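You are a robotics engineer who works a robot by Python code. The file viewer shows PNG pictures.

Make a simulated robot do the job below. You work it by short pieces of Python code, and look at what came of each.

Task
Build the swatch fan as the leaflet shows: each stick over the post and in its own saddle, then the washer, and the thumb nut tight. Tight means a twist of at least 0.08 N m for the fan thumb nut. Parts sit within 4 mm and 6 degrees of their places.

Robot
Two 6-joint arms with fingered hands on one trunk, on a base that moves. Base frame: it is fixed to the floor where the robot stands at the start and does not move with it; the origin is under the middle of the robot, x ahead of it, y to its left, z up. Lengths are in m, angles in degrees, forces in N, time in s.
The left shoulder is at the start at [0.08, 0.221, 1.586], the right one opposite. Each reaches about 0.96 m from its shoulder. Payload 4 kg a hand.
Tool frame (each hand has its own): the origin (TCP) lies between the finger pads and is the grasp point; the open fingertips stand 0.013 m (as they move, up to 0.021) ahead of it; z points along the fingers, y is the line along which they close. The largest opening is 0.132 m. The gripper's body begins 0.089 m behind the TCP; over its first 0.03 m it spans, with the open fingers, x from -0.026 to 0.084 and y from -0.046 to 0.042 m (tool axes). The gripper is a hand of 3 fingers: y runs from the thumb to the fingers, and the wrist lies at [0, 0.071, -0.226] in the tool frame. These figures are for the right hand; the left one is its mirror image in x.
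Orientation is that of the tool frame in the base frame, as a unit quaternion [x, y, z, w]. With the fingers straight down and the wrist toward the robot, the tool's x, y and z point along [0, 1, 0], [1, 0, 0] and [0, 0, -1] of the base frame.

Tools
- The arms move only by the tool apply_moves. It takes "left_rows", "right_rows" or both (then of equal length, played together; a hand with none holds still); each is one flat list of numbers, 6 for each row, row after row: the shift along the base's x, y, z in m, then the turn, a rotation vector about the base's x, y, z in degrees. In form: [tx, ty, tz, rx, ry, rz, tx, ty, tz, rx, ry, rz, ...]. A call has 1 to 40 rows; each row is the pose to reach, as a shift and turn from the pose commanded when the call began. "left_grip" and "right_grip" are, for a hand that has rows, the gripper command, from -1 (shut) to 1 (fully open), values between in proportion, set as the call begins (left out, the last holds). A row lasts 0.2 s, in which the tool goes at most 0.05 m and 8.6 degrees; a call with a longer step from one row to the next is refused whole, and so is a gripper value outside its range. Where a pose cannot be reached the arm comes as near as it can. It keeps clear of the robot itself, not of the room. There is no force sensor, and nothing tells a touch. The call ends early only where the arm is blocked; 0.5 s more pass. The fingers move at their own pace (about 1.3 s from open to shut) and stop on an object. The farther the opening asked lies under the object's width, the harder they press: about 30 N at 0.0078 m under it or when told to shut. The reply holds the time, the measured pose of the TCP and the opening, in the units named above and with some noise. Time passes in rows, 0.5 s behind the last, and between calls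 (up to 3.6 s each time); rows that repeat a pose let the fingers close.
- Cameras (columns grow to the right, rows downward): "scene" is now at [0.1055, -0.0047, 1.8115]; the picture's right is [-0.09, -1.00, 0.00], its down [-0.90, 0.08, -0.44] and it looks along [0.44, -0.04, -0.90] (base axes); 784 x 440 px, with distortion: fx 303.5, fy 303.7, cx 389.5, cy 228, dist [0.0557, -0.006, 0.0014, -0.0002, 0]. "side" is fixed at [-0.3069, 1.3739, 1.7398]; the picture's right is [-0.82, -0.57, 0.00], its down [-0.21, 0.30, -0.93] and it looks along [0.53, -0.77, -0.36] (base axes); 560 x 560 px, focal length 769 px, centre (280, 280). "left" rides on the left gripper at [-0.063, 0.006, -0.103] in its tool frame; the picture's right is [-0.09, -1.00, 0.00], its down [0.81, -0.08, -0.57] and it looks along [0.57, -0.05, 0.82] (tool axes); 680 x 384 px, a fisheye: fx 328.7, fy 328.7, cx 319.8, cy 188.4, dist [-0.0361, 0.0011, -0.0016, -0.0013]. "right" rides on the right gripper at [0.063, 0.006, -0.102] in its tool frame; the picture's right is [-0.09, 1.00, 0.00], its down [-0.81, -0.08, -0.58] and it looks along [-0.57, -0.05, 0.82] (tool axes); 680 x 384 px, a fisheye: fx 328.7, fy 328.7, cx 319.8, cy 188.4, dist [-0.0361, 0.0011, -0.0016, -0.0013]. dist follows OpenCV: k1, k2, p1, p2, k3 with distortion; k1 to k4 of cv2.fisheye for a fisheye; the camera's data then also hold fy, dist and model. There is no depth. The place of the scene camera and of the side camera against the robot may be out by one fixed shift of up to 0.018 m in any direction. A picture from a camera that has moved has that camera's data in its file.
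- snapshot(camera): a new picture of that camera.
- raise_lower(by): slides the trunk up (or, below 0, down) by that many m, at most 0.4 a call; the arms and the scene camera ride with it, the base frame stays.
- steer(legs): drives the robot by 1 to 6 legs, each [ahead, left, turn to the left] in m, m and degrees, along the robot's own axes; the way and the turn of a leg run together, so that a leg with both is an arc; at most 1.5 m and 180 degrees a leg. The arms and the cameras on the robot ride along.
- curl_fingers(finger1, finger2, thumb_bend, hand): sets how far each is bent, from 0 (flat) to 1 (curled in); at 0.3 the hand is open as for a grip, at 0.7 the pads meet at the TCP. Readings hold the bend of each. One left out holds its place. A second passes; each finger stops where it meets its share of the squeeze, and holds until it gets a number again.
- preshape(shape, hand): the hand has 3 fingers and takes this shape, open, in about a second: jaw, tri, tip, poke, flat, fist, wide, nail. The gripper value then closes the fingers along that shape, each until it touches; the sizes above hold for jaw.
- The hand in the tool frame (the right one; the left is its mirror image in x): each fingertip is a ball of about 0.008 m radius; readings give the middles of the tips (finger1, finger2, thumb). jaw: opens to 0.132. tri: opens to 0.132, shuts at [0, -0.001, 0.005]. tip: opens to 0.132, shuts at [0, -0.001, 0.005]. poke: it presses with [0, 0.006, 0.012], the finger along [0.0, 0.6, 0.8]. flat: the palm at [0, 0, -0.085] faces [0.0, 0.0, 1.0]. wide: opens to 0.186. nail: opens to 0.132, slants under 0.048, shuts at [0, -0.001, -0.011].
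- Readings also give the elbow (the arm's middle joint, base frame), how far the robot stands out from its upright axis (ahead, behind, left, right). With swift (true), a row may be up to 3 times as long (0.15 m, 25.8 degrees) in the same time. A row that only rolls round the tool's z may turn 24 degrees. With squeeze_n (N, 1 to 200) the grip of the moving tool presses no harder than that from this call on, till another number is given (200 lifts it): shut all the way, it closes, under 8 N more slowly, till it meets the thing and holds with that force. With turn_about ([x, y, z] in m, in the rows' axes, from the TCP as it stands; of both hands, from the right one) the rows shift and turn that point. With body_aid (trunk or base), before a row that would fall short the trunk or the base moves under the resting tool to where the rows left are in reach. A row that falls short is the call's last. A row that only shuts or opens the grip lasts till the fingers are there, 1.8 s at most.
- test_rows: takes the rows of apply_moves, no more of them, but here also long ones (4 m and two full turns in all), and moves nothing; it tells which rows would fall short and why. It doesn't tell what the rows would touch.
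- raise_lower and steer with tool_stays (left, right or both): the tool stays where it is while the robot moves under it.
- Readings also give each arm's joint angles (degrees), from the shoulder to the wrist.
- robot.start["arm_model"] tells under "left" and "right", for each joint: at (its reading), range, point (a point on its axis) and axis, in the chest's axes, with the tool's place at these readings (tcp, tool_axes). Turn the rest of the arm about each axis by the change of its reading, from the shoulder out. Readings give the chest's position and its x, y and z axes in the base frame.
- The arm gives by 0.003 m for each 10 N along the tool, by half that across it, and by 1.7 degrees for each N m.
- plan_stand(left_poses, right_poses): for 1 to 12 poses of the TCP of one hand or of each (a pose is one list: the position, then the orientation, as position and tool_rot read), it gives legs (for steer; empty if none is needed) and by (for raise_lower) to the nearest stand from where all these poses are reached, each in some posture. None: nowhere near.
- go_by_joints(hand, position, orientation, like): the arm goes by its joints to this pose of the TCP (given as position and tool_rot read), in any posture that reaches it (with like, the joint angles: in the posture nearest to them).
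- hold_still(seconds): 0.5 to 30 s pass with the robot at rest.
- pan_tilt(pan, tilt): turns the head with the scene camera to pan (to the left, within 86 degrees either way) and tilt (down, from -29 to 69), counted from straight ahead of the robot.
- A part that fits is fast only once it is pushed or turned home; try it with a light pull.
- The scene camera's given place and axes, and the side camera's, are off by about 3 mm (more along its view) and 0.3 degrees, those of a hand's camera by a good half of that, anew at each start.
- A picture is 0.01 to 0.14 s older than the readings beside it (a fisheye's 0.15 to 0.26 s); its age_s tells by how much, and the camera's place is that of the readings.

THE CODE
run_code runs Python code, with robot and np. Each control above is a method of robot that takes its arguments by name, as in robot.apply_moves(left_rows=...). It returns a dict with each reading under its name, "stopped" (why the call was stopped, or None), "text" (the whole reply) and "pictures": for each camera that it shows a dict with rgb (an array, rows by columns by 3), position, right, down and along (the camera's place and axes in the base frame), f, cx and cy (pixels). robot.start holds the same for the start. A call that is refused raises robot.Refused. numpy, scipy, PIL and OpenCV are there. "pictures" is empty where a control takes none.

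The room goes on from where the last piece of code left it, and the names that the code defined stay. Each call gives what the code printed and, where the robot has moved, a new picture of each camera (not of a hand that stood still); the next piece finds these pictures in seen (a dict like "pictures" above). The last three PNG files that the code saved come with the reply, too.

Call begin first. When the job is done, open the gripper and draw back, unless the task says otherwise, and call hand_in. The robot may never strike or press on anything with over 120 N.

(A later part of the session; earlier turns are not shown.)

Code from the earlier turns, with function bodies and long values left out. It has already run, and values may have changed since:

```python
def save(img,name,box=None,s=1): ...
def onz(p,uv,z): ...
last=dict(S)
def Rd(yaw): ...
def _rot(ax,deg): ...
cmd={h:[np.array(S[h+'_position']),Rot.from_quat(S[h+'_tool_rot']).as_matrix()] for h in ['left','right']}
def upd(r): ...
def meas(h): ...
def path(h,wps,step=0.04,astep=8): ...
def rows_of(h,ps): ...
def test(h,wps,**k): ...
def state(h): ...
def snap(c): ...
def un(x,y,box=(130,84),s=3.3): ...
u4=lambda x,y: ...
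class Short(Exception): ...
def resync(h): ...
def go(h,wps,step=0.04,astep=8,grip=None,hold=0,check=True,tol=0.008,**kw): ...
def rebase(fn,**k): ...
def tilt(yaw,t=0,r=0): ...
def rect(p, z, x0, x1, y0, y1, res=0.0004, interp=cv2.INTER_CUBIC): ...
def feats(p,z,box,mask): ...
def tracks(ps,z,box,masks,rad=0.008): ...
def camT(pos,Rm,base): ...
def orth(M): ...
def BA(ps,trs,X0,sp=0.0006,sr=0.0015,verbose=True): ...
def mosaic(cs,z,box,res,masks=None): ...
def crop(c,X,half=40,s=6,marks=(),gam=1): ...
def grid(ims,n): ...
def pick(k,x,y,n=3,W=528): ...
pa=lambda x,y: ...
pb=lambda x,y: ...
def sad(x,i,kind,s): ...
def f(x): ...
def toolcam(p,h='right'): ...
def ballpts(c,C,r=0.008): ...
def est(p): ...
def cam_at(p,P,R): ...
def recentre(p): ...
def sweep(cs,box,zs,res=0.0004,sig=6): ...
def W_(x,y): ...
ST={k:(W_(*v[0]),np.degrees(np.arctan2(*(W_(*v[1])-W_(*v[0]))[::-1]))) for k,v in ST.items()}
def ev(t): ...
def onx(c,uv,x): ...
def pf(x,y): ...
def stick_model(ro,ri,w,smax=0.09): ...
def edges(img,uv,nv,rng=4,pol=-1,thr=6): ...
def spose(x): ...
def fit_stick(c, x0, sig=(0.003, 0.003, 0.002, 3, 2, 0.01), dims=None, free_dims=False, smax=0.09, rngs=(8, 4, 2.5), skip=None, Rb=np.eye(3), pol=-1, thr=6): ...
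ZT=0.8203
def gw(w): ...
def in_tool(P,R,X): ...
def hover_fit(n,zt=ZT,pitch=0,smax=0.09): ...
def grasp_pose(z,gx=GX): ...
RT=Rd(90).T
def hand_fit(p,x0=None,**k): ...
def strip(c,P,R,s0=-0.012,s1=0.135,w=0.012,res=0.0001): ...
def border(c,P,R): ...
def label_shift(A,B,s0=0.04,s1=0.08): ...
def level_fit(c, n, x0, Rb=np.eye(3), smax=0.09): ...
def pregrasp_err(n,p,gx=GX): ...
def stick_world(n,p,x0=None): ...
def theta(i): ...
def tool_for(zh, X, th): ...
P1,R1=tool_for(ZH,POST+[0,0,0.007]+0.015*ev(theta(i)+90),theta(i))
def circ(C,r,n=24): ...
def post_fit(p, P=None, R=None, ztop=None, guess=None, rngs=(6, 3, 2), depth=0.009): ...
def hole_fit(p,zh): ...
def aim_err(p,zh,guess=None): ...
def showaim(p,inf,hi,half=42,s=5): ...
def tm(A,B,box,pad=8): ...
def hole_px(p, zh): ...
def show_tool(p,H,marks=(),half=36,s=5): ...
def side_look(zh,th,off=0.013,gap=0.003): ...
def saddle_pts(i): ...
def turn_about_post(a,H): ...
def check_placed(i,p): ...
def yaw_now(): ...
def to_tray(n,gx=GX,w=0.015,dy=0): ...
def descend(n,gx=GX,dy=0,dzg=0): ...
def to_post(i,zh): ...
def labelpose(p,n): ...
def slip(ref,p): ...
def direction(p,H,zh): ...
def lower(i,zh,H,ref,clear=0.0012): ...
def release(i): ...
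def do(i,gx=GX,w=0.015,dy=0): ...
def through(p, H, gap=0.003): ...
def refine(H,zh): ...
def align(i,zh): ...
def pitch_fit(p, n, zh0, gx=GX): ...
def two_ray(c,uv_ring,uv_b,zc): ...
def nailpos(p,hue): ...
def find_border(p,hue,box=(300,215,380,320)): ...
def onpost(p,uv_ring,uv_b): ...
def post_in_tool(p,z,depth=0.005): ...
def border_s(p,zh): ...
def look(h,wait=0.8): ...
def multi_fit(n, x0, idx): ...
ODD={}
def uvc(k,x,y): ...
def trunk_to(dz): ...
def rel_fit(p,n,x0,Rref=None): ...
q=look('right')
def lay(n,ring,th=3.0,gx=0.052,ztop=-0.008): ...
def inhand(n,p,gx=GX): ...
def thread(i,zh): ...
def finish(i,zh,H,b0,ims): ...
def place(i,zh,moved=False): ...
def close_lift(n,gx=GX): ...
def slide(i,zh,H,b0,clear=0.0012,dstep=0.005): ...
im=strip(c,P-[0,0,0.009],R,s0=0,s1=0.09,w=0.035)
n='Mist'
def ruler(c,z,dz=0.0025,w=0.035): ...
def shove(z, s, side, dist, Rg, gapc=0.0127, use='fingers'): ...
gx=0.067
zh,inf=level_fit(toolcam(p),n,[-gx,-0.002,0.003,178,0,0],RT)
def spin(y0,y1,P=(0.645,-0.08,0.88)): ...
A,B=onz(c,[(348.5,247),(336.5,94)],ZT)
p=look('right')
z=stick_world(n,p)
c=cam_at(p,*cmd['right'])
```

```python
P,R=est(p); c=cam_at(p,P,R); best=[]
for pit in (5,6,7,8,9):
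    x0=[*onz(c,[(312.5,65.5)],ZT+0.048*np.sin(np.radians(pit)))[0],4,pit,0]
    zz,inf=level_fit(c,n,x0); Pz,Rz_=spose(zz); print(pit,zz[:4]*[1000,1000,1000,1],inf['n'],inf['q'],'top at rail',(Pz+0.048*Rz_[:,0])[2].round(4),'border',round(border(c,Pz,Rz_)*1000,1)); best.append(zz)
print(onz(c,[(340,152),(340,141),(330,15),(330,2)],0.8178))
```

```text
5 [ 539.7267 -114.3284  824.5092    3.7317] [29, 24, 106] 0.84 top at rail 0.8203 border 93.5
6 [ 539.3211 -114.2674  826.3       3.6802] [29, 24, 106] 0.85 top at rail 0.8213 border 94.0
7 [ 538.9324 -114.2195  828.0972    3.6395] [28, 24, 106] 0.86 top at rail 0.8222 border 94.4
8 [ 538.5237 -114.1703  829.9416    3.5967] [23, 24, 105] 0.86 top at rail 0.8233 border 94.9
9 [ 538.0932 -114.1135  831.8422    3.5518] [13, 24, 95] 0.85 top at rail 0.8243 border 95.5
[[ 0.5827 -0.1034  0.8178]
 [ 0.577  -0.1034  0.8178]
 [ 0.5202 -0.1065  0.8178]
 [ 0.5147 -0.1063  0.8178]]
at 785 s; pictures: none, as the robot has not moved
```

```python
ZB=0.0025
x0=np.array([0.5395,-0.1143,0.8254,3.7,5.5,0]); gx=0.0175
Pg,Rg=grasp_pose(x0,gx); go('right',[(Pg+[0,0,0.018],Rg)],grip=gw(0.02),hold=3)
p=look('right'); z=stick_world(n,p,x0); Pg,Rg=grasp_pose(z,gx)
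go('right',[(Pg+[0,0,0.008],Rg),(Pg+[0,0,0.001],Rg)],step=0.004)
for k in range(2):
    p=look('right',0.6); z=stick_world(n,p,x0); Pg,Rg=grasp_pose(z,gx); print((Pg-cmd['right'][0])*1000); go('right',[(Pg,Rg)])
pre=look('right',0.5)
go('right',[tuple(cmd['right'])],grip=-1,squeeze_n=4,hold=9); pc=look('right',0.5); print(last['right_gripper_width'])
R1=Rd(z[3]+90); P1=np.r_[cmd['right'][0][:2],0.8235]
go('right',[(P1,R1)],astep=1.5,step=0.001); pl=look('right',0.5)
go('right',[(P1-0.016*ev(z[3]),R1)],step=0.002); pm=look('right',0.5)
save(np.hstack([q['rgb'][20:360,230:410] for q in (pre,pc,pl,pm)]),'a.png',None,2)
```

```text
Mist world [ 540.5715 -114.5668  824.9193] [3.78 5.5 ] [28, 23, 106] 0.16 0.88
Mist world [ 539.9263 -114.2721  824.641 ] [3.83 5.5 ] [29, 20, 106] 0.18 0.84
[ 0.6133 -0.8658 -0.4123]
Mist world [ 540.9845 -114.5852  825.2092] [3.81 5.5 ] [32, 19, 106] 0.18 0.86
[ 0.0239 -0.0776  0.0557]
0.0035
at 798 s; pictures: scene, right, side, a.png
```

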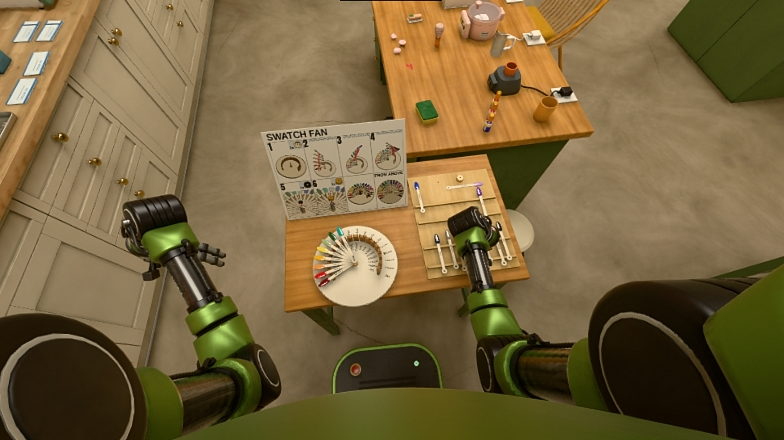

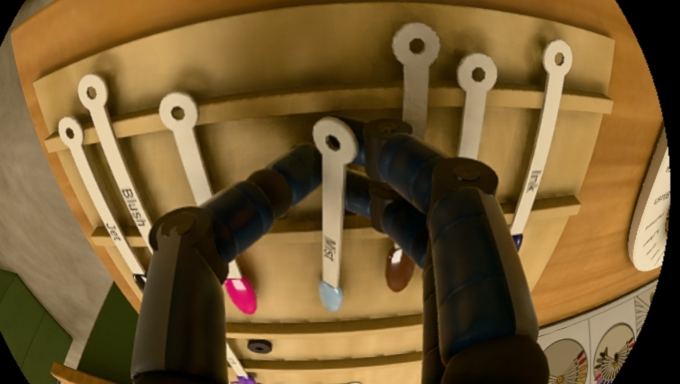

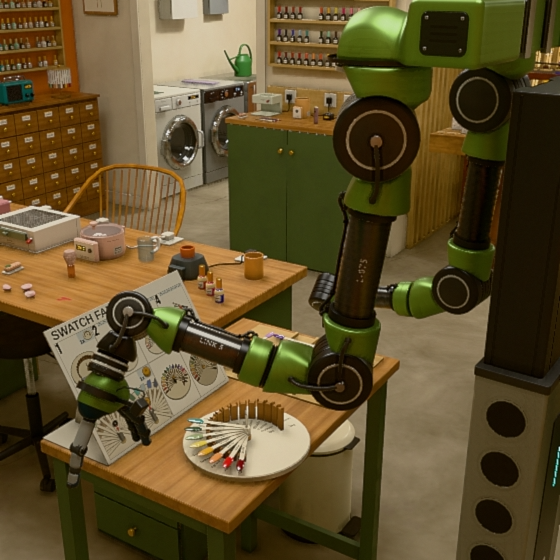

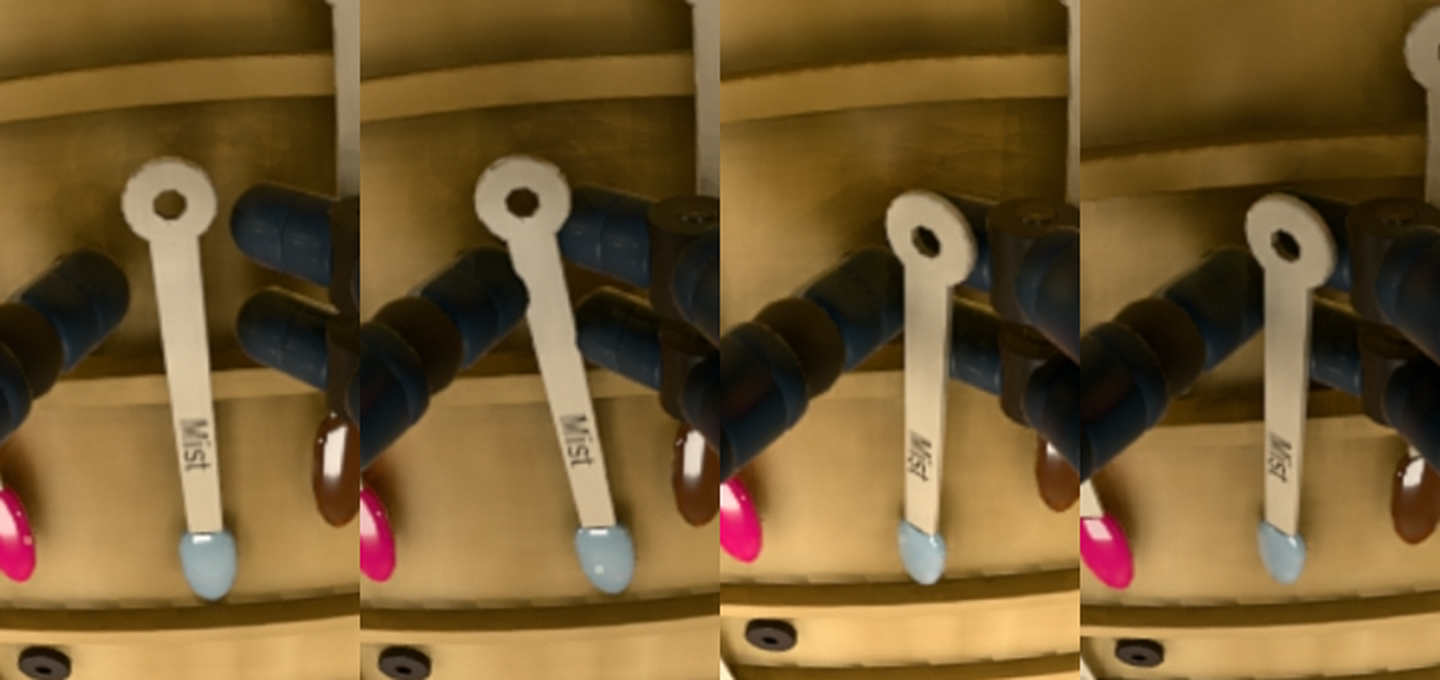

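```python
for w in (0.004,0.008,0.012,0.022): go('right',[tuple(cmd['right'])],grip=gw(w),hold=2)
q=look('right'); go('right',[(cmd['right'][0]+[0,0,0.02],cmd['right'][1])],step=0.005); p=look('right')
save(np.hstack([q_['rgb'][20:360,230:410] for q_ in (q,p)]),'a.png',None,2)
```

```text
at 805 s; pictures: scene, right, side, a.png
```

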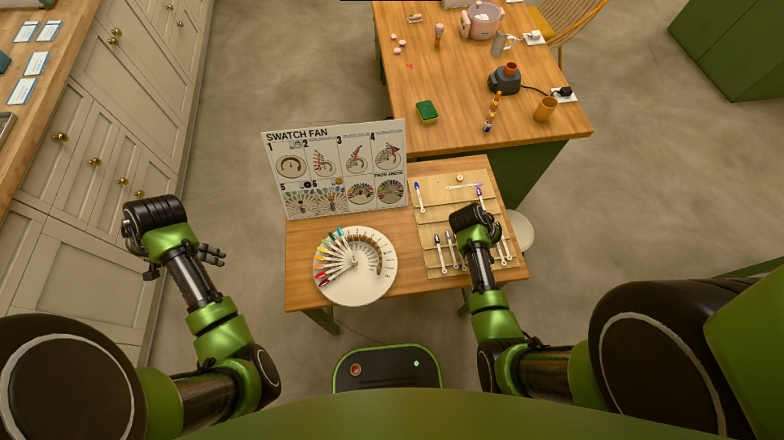

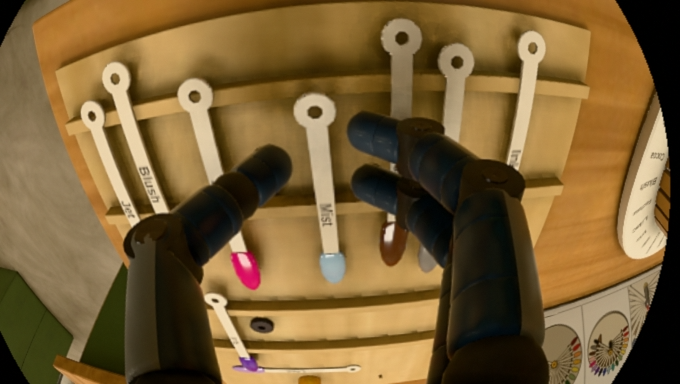

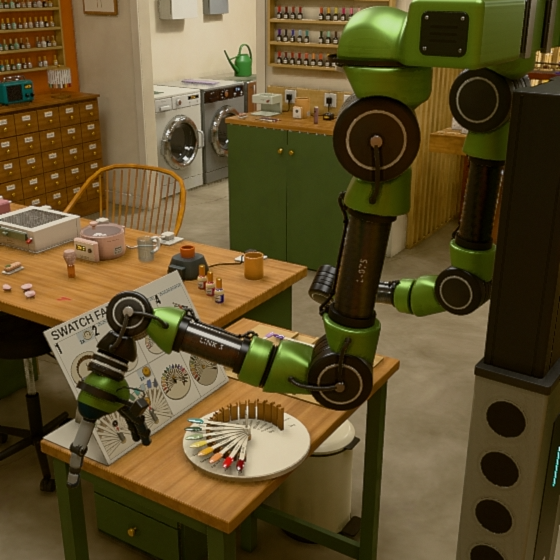

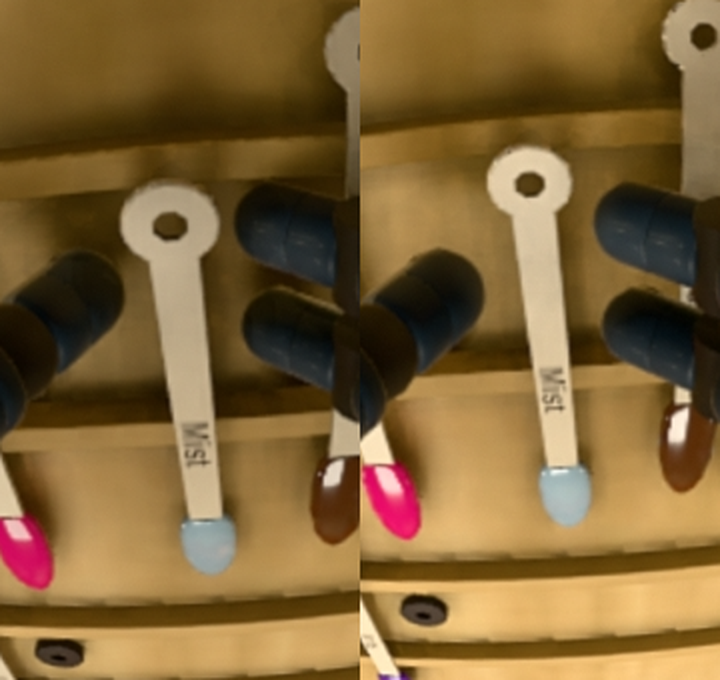

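```python
go('right',[(cmd['right'][0]+0.016*ev(3.7)+[0,0,0.004],cmd['right'][1])],grip=gw(0.016),hold=3)
p=look('right'); P,R=est(p); c=cam_at(p,P,R)
for pit in (6,7,8,9):
    x0=[0.5255,-0.1152,ZT+0.059*np.sin(np.radians(pit)),3.7,pit,0]
    zz,inf=level_fit(c,n,x0); Pz,Rz_=spose(zz); s=(0.584-zz[0]); print(pit,zz[:4]*[1000,1000,1000,1],inf['n'],inf['q'],'top at rail',(Pz+s*Rz_[:,0])[2].round(4),'border',round(border(c,Pz,Rz_)*1000,1))
```

```text
6 [ 527.1805 -116.7828  826.171     3.8888] [28, 23, 106] 0.81 top at rail 0.8202 border 91.5
7 [ 526.6737 -116.7358  828.1322    3.8492] [30, 24, 106] 0.82 top at rail 0.8211 border 91.9
8 [ 526.2214 -116.6813  830.0216    3.8011] [28, 24, 106] 0.84 top at rail 0.822 border 92.4
9 [ 525.7754 -116.6091  831.9452    3.7398] [24, 24, 104] 0.85 top at rail 0.8228 border 92.8
at 807 s; pictures: scene, right, side
```

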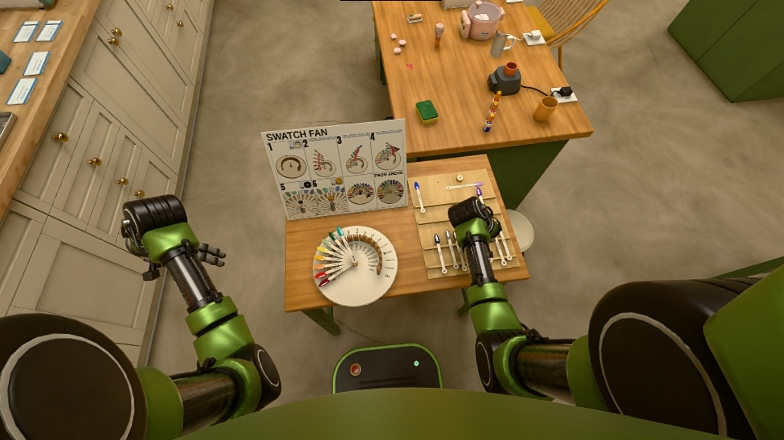

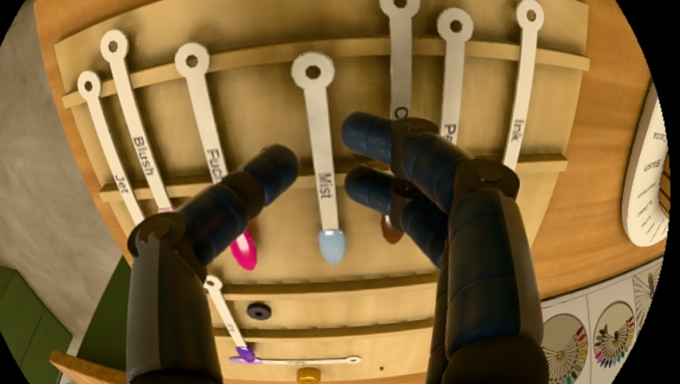

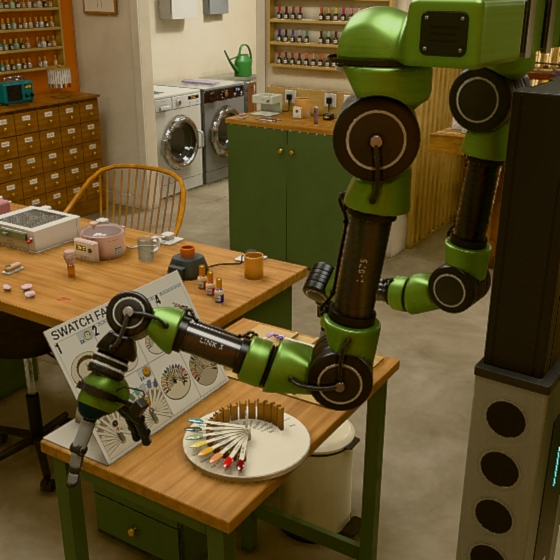

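```python
import inspect
p=look('right'); save(p['rgb'],'a.png',None,1.5)
print(last['text'])
print(ST, ODD)
```

```text
time_s: 0.0
left_position: [0.4424, 0.594, 0.9846]
left_tool_rot: [0.707, 0.707, -0.001, -0.001]
left_gripper_width: 0.1318
left_shape: jaw
left_bend: [0.3, 0.3, 0.3]
left_fingertips: [[-0.0112, 0.0741, 0.0045], [0.0117, 0.0748, 0.0048], [-0.0005, -0.0755, 0.0044]]
left_joint angles: [40.9, 32.4, 0.0, 51.1, -27.2, -113.3, -45.1]
left_elbow: [0.2571, 0.3732, 1.2893]
right_position: [0.608, -0.3043, 0.9857]
right_tool_rot: [0.708, 0.707, -0.001, -0.001]
right_gripper_width: 0.1317
right_shape: jaw
right_bend: [0.3, 0.3, 0.3]
right_fingertips: [[0.0124, 0.0746, 0.0054], [-0.0126, 0.0741, 0.0049], [0.0, -0.0751, 0.0041]]
right_joint angles: [8.1, 41.8, 0.0, 34.6, -5.7, -115.8, -8.7]
right_elbow: [0.355, -0.2565, 1.3295]
trunk travel left (down, up): [-0.838, 0.002]
robot x, y, heading: [-0.0006, 0.0002, -0.1]
stands out: [0.738, 0.29, 0.649, 0.349]
chest position: [0.0056, 0.0009, 1.5849]
chest axes: [[1.0, 0.0, -0.0031], [0.0, 1.0, -0.0008], [0.0031, 0.0008, 1.0]]
head pan, tilt: [-5.0, 63.8]
{'Garnet': (array([ 0.6591, -0.1081]), 5.842985914034667), 'Poppy': (array([ 0.6551, -0.04  ]), 2.9912582986757386), 'Apricot': (array([ 0.6561, -0.0737]), 3.900623627865179), 'Saffron': (array([ 0.6604, -0.1392]), 4.854029023427158), 'Forest': (array([ 0.6619, -0.1716]), 5.126946875953331), 'Iris': (array([ 0.663 , -0.1909]), 3.0), 'Mist': (array([ 0.5339, -0.1137]), 3.4632950847822066), 'Sage': (array([0.4914, 0.015 ]), 3.0539509389674473), 'Ink': (array([ 0.4935, -0.0169]), 2.9019104688836412), 'Pebble': (array([ 0.5055, -0.0559]), 3.0335744591957705), 'Cocoa': (array([ 0.4971, -0.0805]), 2.9019104688836426), 'Lagoon': (array([ 0.515 , -0.1331]), 4.178580581176746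), 'Fuchsia': (array([ 0.5184, -0.1678]), 2.9019104688836412), 'Blush': (array([ 0.5037, -0.208 ]), 2.895250773713615), 'Jet': (array([ 0.5202, -0.2296]), 2.5009846416226336), 'Cobalt': (array([0.7161, 0.0218]), 0.0), 'Lemon': (array([ 0.6576, -0.0855]), 2.8819091002351676), 'Lilac': (array([ 0.8034, -0.0883]), -88.6646758616065)} {'Lemon': array([   0.8558,   -0.009 ,    0.8104, -176.9727,   -4.7436,    0.    ]), 'Cobalt': array([0.715 , 0.021 , 0.8222, 2.5844, 5.0343, 0.    ]), 'Lilac': array([  0.807 ,  -0.0879,   0.8102, -87.1203,  -0.0652,   0.    ])}
at 808 s; pictures: scene, side, a.png
```

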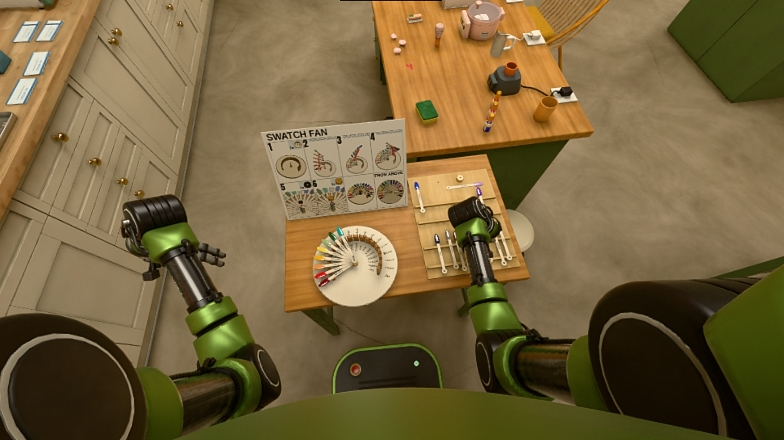

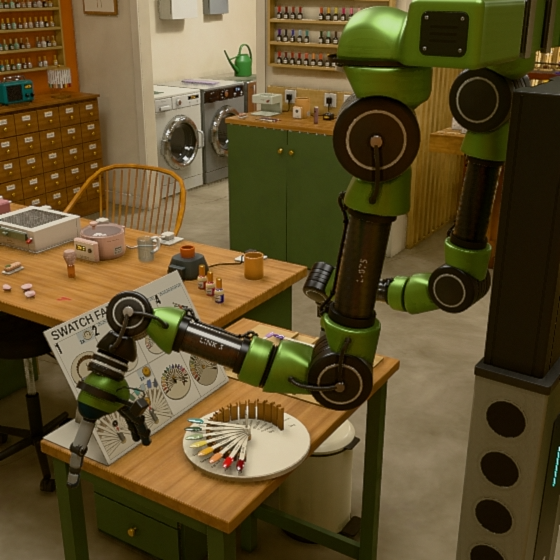

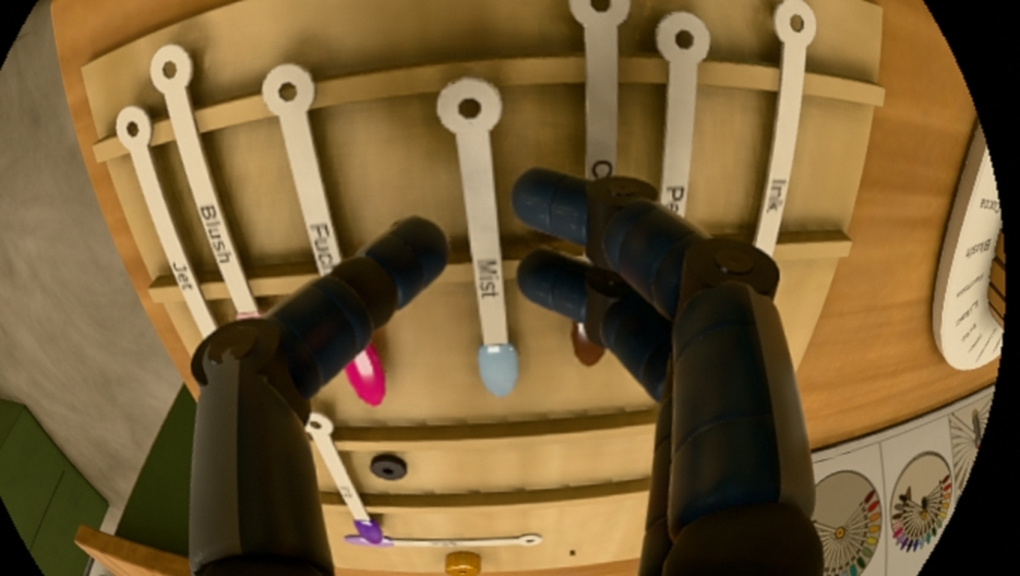

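```python
z=stick_world('Mist',p,[0.5267,-0.1167,0.8278,3.85,6.8,0])
print({k:v for k,v in last.items() if k not in('text','pictures')})
```

```text
Mist world [ 526.7333 -116.7438  827.861 ] [3.86 6.8 ] [28, 23, 106] 0.17 0.82
{'stopped': None, 'time_s': 807.9, 'left_position': [0.5215, 0.6604, 1.0004], 'left_tool_rot': [1.0, -0.001, 0.001, -0.001], 'left_gripper_width': 0.1318, 'left_shape': 'jaw', 'left_bend': [0.3, 0.3, 0.3], 'left_fingertips': [[-0.0112, 0.0741, 0.0045], [0.0117, 0.0748, 0.0048], [-0.0005, -0.0755, 0.0044]], 'left_joint angles': [28.0, -0.1, 0.0, 108.8, -34.5, -87.4, -123.2], 'left_elbow': [0.2214, 0.43, 1.1522], 'right_position': [0.5584, -0.1142, 0.8475], 'right_tool_rot': [-0.034, 0.999, -0.003, 0.0], 'right_gripper_width': 0.0174, 'right_shape': 'tip', 'right_bend': [0.65, 0.65, 0.65], 'right_fingertips': [[0.0113, 0.0154, 0.0051], [-0.0122, 0.0161, 0.0049], [0.0002, -0.0172, 0.0042]], 'right_joint angles': [2.3, -1.8, 0.0, 85.1, -40.5, -80.9, -90.2], 'right_elbow': [0.2147, -0.029, 1.1503], 'trunk travel left (down, up)': [-0.778, 0.062], 'robot x, y, heading': [0.1101, 0.1915, -0.1], 'stands out': [0.487, 0.29, 0.554, 0.368], 'chest position': [0.1127, 0.1931, 1.5265], 'chest axes': [[1.0, 0.0015, -0.0017], [-0.0015, 1.0, -0.0003], [0.0017, 0.0003, 1.0]], 'head pan, tilt': [-5.0, 63.8], 'arm_model': {'left': {'at': [40.9, 32.37, 0.0, 51.13, -27.18, -113.25, -45.06], 'range': [[-107.0, 107.0], [-66.0, 124.0], [0.0, 0.0], [2.0, 147.0], [-164.0, 164.0], [-115.0, 115.0], [-172.0, 172.0]], 'point': [[0.0747, 0.2195, 0.1042], [0.075, 0.2196, 0.0005], [0.1208, 0.2591, -0.0943], [0.2519, 0.3723, -0.2952], [0.331, 0.4407, -0.345], [0.5058, 0.592, -0.3706], [0.4611, 0.5921, -0.4245]], 'axis': [[-0.0031, -0.0008, 1.0], [0.6547, -0.7559, 0.0015], [0.0, 0.0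, 0.0], [0.6547, -0.7559, 0.0015], [-0.7514, -0.6506, 0.1103], [0.5448, -0.7059, -0.4526], [0.6387, -0.0004, 0.7694]], 'slides': [False, False, False, False, False, False, False], 'tcp': [0.4363, 0.5922, -0.5966], 'tool_axes': [[-0.0002, 1.0, 0.0007], [1.0, 0.0002, 0.0053], [0.0053, 0.0007, -1.0]]}, 'right': {'at': [8.07, 41.78, 0.0, 34.56, -5.74, -115.85, -8.72], 'range': [[-107.0, 107.0], [-66.0, 124.0], [0.0, 0.0], [2.0, 147.0], [-164.0, 164.0], [-115.0, 115.0], [-172.0, 172.0]], 'point': [[0.0747, -0.2221, 0.1038], [0.075, -0.222, 0.0002], [0.1495, -0.2325, -0.0835], [0.3512, -0.2609, -0.2533], [0.4478, -0.2745, -0.3157], [0.6718, -0.3062, -0.3699], [0.627, -0.3062, -0.4238]], 'axis': [[0.0031, 0.0008, -1.0], [-0.1404, -0.9901, -0.0012], [0.0, 0.0, 0.0], [-0.1404, -0.9901, -0.0012], [0.9629, -0.1363, -0.2331], [-0.1166, -0.9885, 0.0961], [-0.6389, 0.0006, -0.7693]], 'slides': [False, False, False, False, False, False, False], 'tcp': [0.6022, -0.306, -0.5959], 'tool_axes': [[0.0, 1.0, 0.0008], [1.0, 0.0, 0.005], [0.005, 0.0008, -1.0]]}}, "left joints allow a turn about the tool's z of": [40.0, -40.0], "right joints allow a turn about the tool's z of": [70.0, -60.0], 'left hand out of reach, approached as far as the arm can': 'row 4 (row 4: joint 6 at its end (1 is at the shoulder); short by 0.013 m and 1.0 degrees)'}
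at 808 s; pictures: none, as the robot has not moved
```

```python
n='Mist'; gx=0.028
Pg,Rg=grasp_pose(z,gx); print(Pg)
go('right',[(Pg+[0,0,0.014],Rg),(Pg+[0,0,0.0015],Rg)],step=0.005,astep=4)
for k in range(3):
    p=look('right',0.6); z=stick_world(n,p,z[:6]); Pg,Rg=grasp_pose(z,gx); d=Pg-cmd['right'][0]; print('  corr',(d*1000).round(2))
    if k>0 and abs(d[2])<0.0004 and np.linalg.norm(d[:2])<0.0008: break
    assert np.linalg.norm(d)<0.005
    go('right',[(Pg,Rg)])
save(p['rgb'],'a.png',(200,0,480,330),2.5)
```

```text
[ 0.5546 -0.1144  0.8258]
Mist world [ 525.7568 -116.143   827.8571] [3.85 6.8 ] [26, 17, 106] 0.24 0.7
  corr [-0.62 -0.63 -0.93]
Mist world [ 526.2229 -116.1151  829.1833] [3.82 6.8 ] [29, 18, 106] 0.21 0.72
  corr [ 0.18 -0.19 -0.  ]
at 811 s; pictures: scene, right, side, a.png
```

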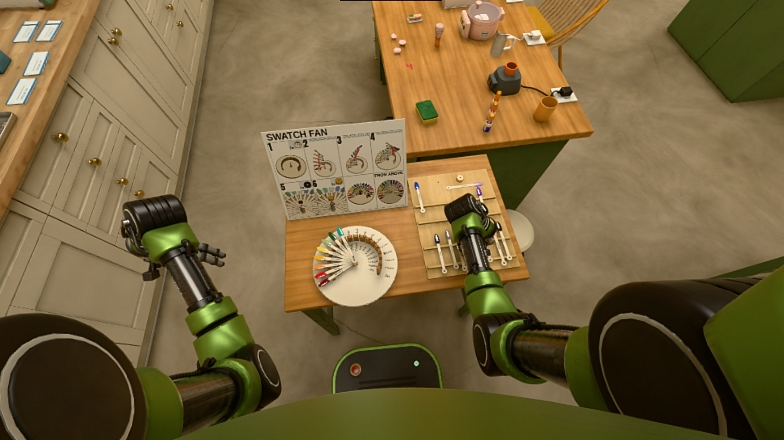

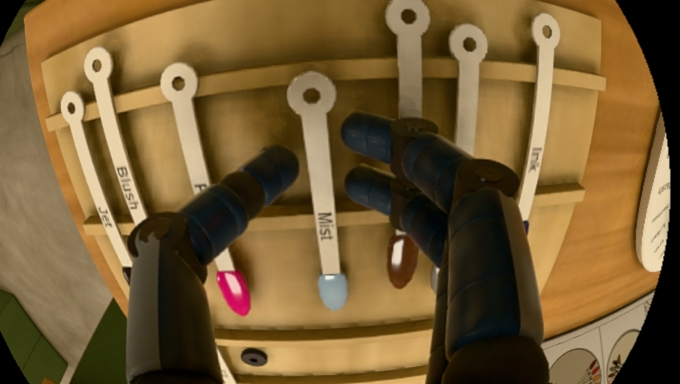

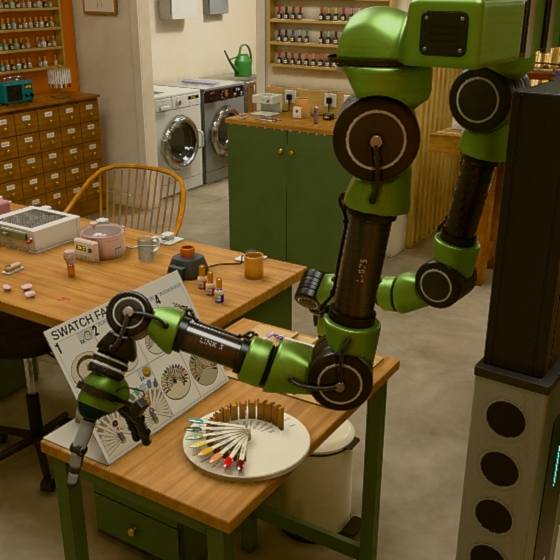

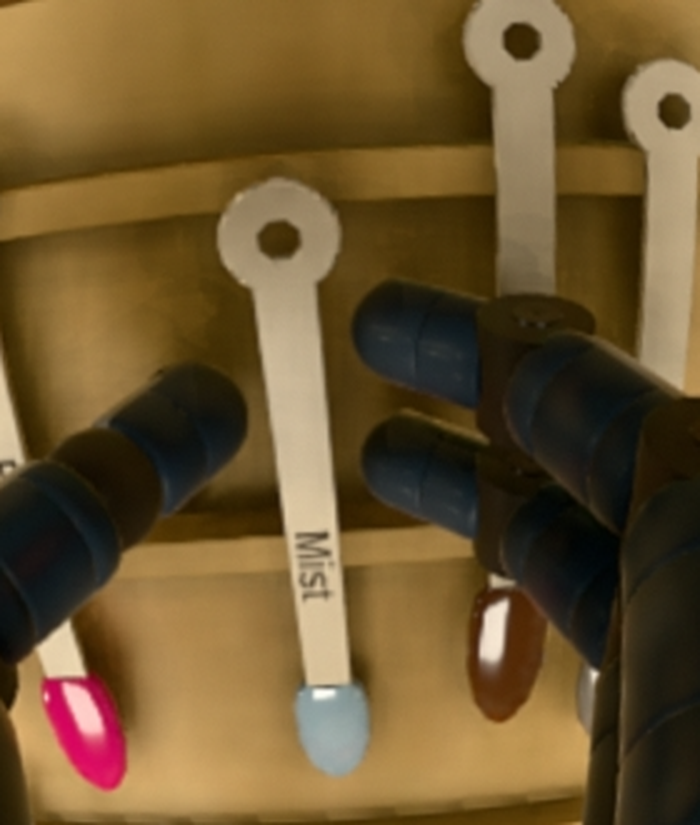

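```python
for k in range(3):
    p=look('right',0.5); zh,inf=inhand(n,p,gx); print(est(p)[0])
```

```text
in hand [27.79 -0.89  1.31] 0.03 [26, 17, 106] 0.71 w 0.0174 border 92.4
[ 0.5539 -0.1134  0.8272]
in hand [27.77 -0.92  1.42] 0.05 [26, 18, 106] 0.73 w 0.0174 border 92.8
[ 0.5539 -0.1134  0.8273]
in hand [27.8  -0.9   1.34] 0.02 [26, 17, 106] 0.72 w 0.0174 border 92.4
[ 0.5539 -0.1134  0.8273]
at 813 s; pictures: scene, side
```

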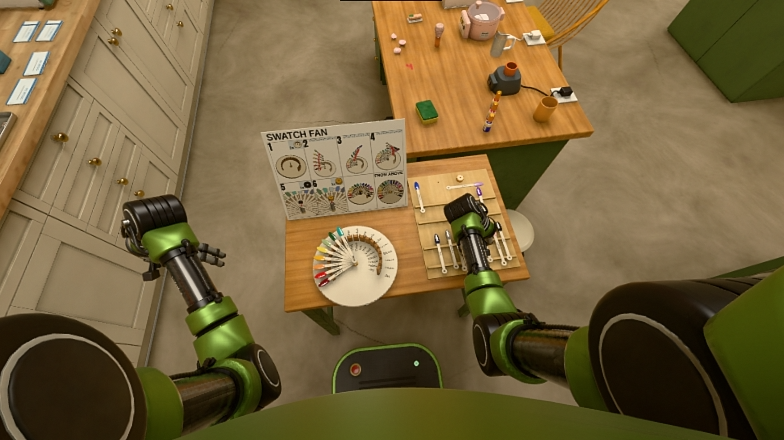

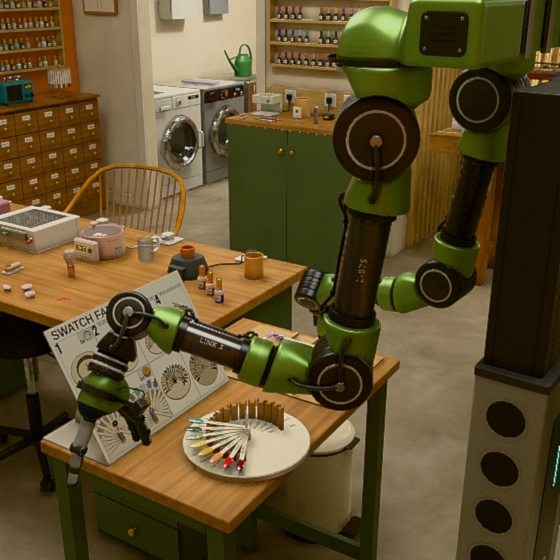

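```python
recentre(p); P,R=cmd['right']
go('right',[(P+R[:,2]*0.0013,R)]); p=look('right',0.6); zh,inf=inhand(n,p,gx); print(est(p)[0])
go('right',[tuple(cmd['right'])],grip=-1,squeeze_n=5,hold=8)
go('right',[(cmd['right'][0]+[0,0,0.003],cmd['right'][1])],step=0.0015)
p=look('right'); zh,inf=inhand(n,p,gx); print(est(p)[0])
save(p['rgb'],'a.png',(200,0,480,330),2.5)
```

```text
in hand [27.62 -0.28 -0.11] 0.05 [28, 18, 106] 0.7 w 0.0174 border 92.8
[ 0.5535 -0.1137  0.8255]
in hand [32.66  1.92 -5.34] -1.11 [5, 6, 23] 0.2 w 0.0001 border 97.6
[ 0.5529 -0.1132  0.828 ]
at 818 s; pictures: scene, right, side, a.png
```

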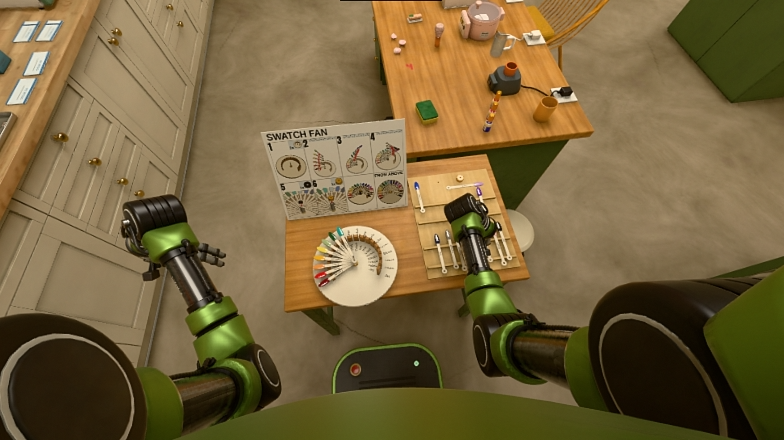

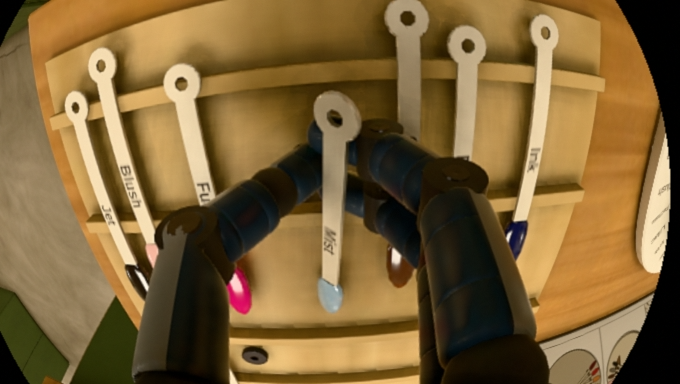

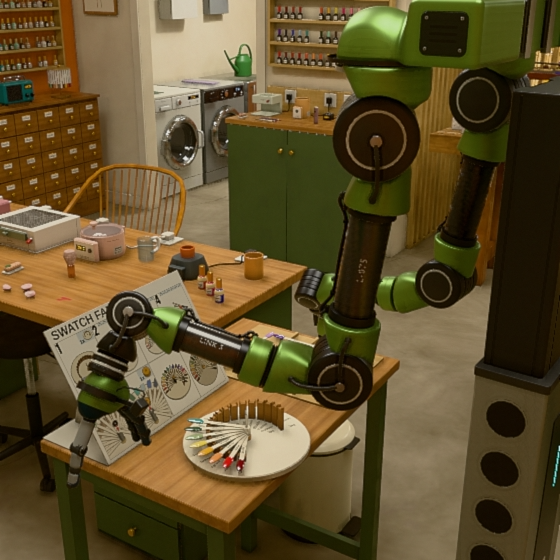

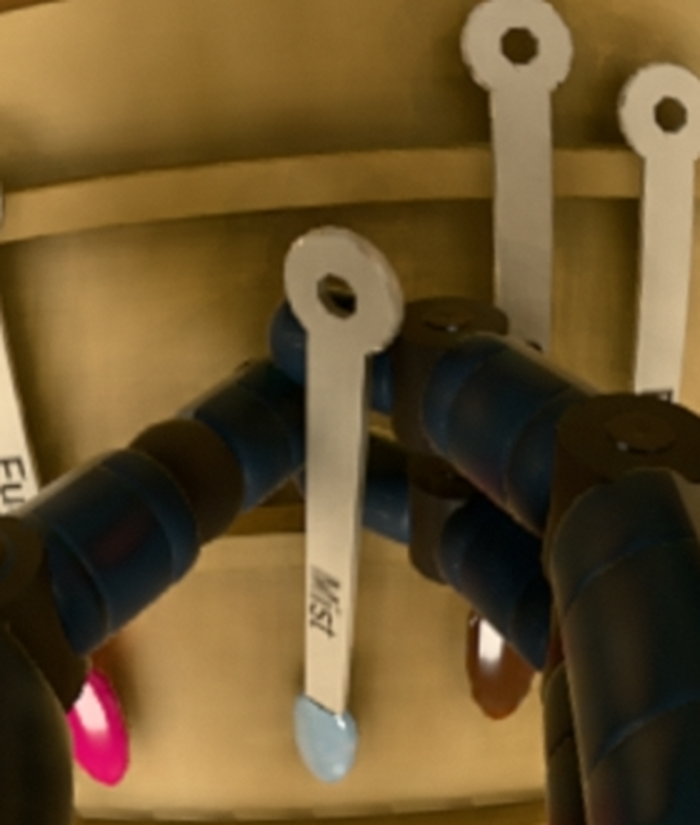

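```python
recentre(p); P,R=cmd['right']
go('right',[(P+[-0.0125,-0.002,0],R)],step=0.002); p=look('right'); print(est(p)[0])
save(p['rgb'],'a.png',(200,0,480,330),2.5)
```

```text
[ 0.5404 -0.1155  0.8286]
at 821 s; pictures: scene, right, side, a.png
```

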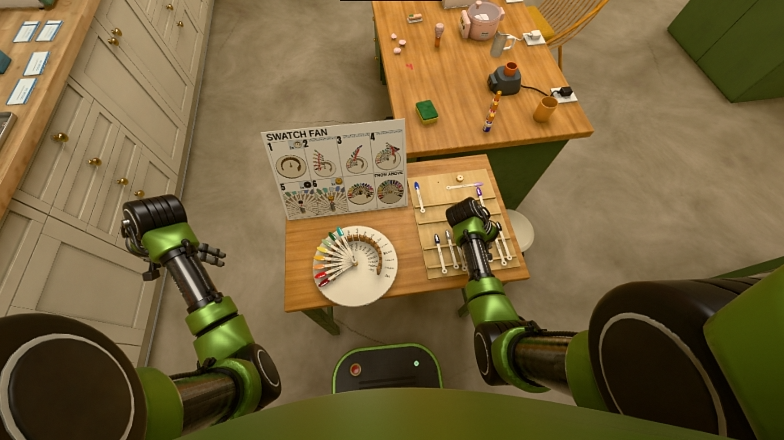

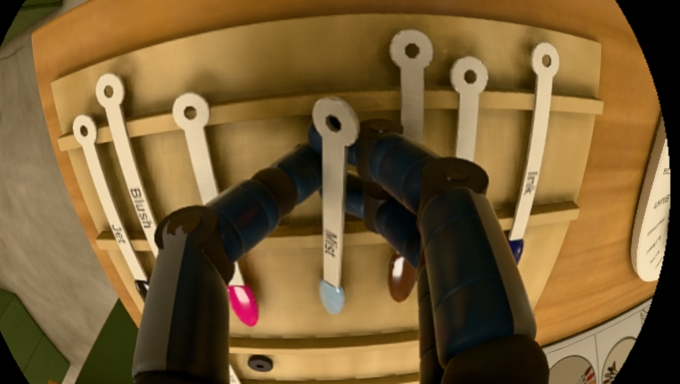

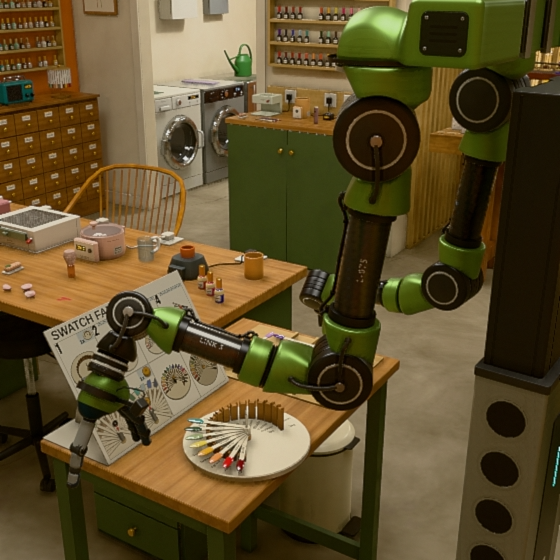

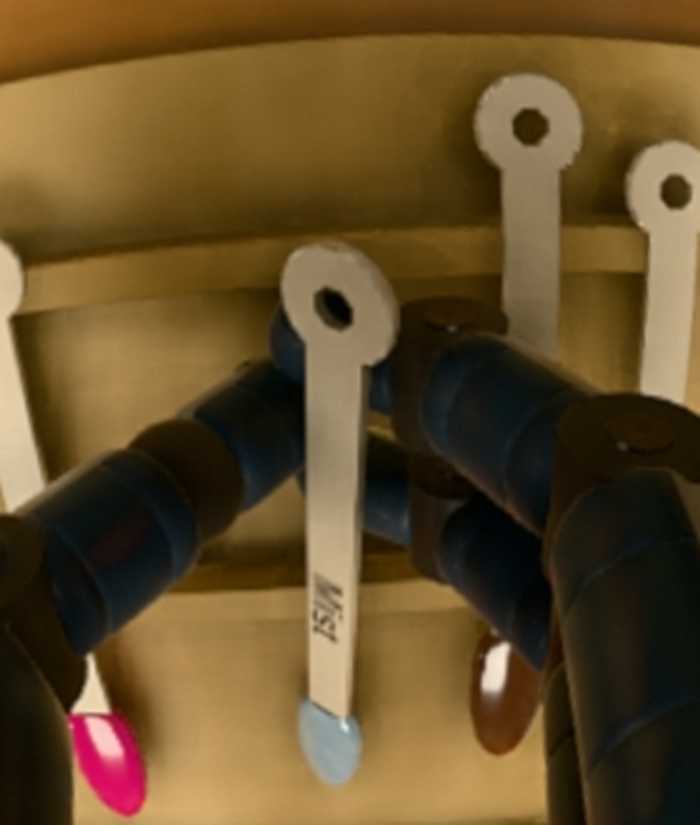

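```python
recentre(p); P,R=cmd['right']
go('right',[(P+[-0.003,0,0],R)],step=0.0015); ims=[]
for w in (0.004,0.008,0.012,0.017):
    go('right',[tuple(cmd['right'])],grip=gw(w),hold=2); p=look('right',0.5); ims.append(p['rgb'][30:340,250:420])
save(np.hstack(ims),'a.png',None,1.8)
```

```text
at 829 s; pictures: scene, right, side, a.png
```

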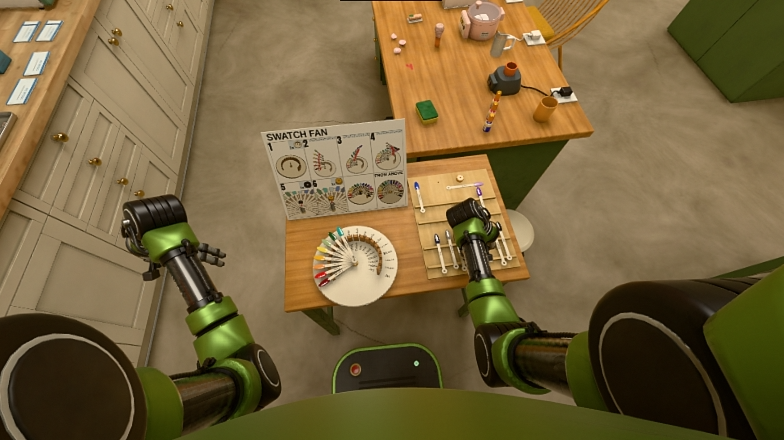

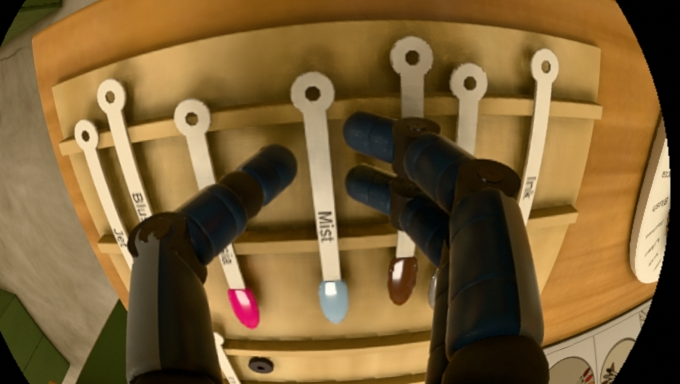

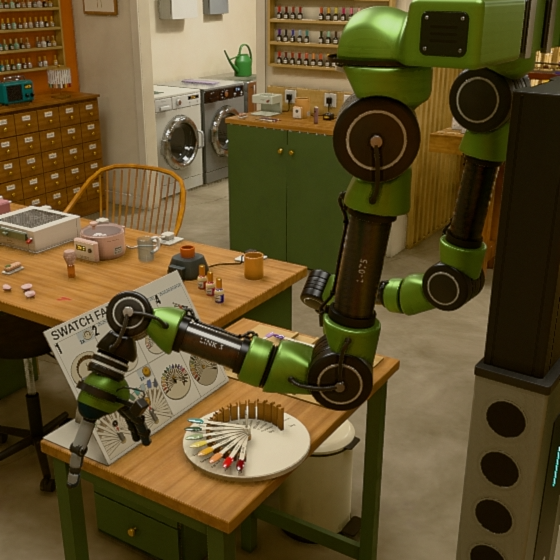

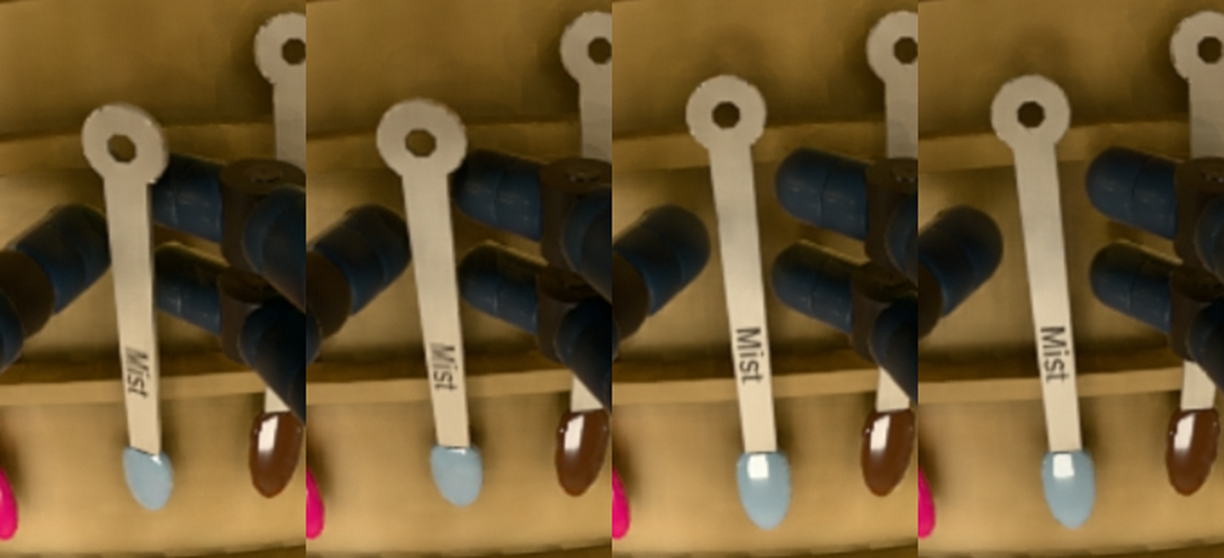

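```python
recentre(p); P,R=cmd['right']
go('right',[(P+[0,0,0.015],R),([0.555,-0.115,0.845],Rd(93.8))],step=0.006,astep=4)
trunk_to(-0.05)
ZB=0.0023
p=look('right'); z=stick_world(n,p,[0.509,-0.118,ZT,3.8,0,0]); ST[n]=(z[:2],z[3])
gx=0.047
p=descend(n,gx); zh,inf=inhand(n,p,gx)
save(p['rgb'],'a.png',(200,0,480,330),2.5)
```

```text
trunk -0.05 [-0.2 -1.5 -2.1]
Mist world [ 510.9687 -118.3917  821.6904] [3.83 0.  ] [34, 24, 106] 0.22 0.74
Mist world [ 511.0102 -118.3983  821.6702] [3.83 0.  ] [34, 24, 106] 0.21 0.75
Mist world [ 511.0978 -118.1186  821.0321] [3.91 0.  ] [30, 24, 102] 0.34 0.72
  corr [ 0.38  0.06 -1.78]
Mist world [ 511.1346 -117.9794  822.2491] [3.83 0.  ] [32, 24, 101] 0.33 0.71
  corr [-0.46 -0.18 -0.16]
in hand [47.5  -0.75  1.13] 0.12 [31, 24, 99] 0.71 w 0.0161 border 93.4
at 838 s; pictures: scene, right, left, side, a.png
```

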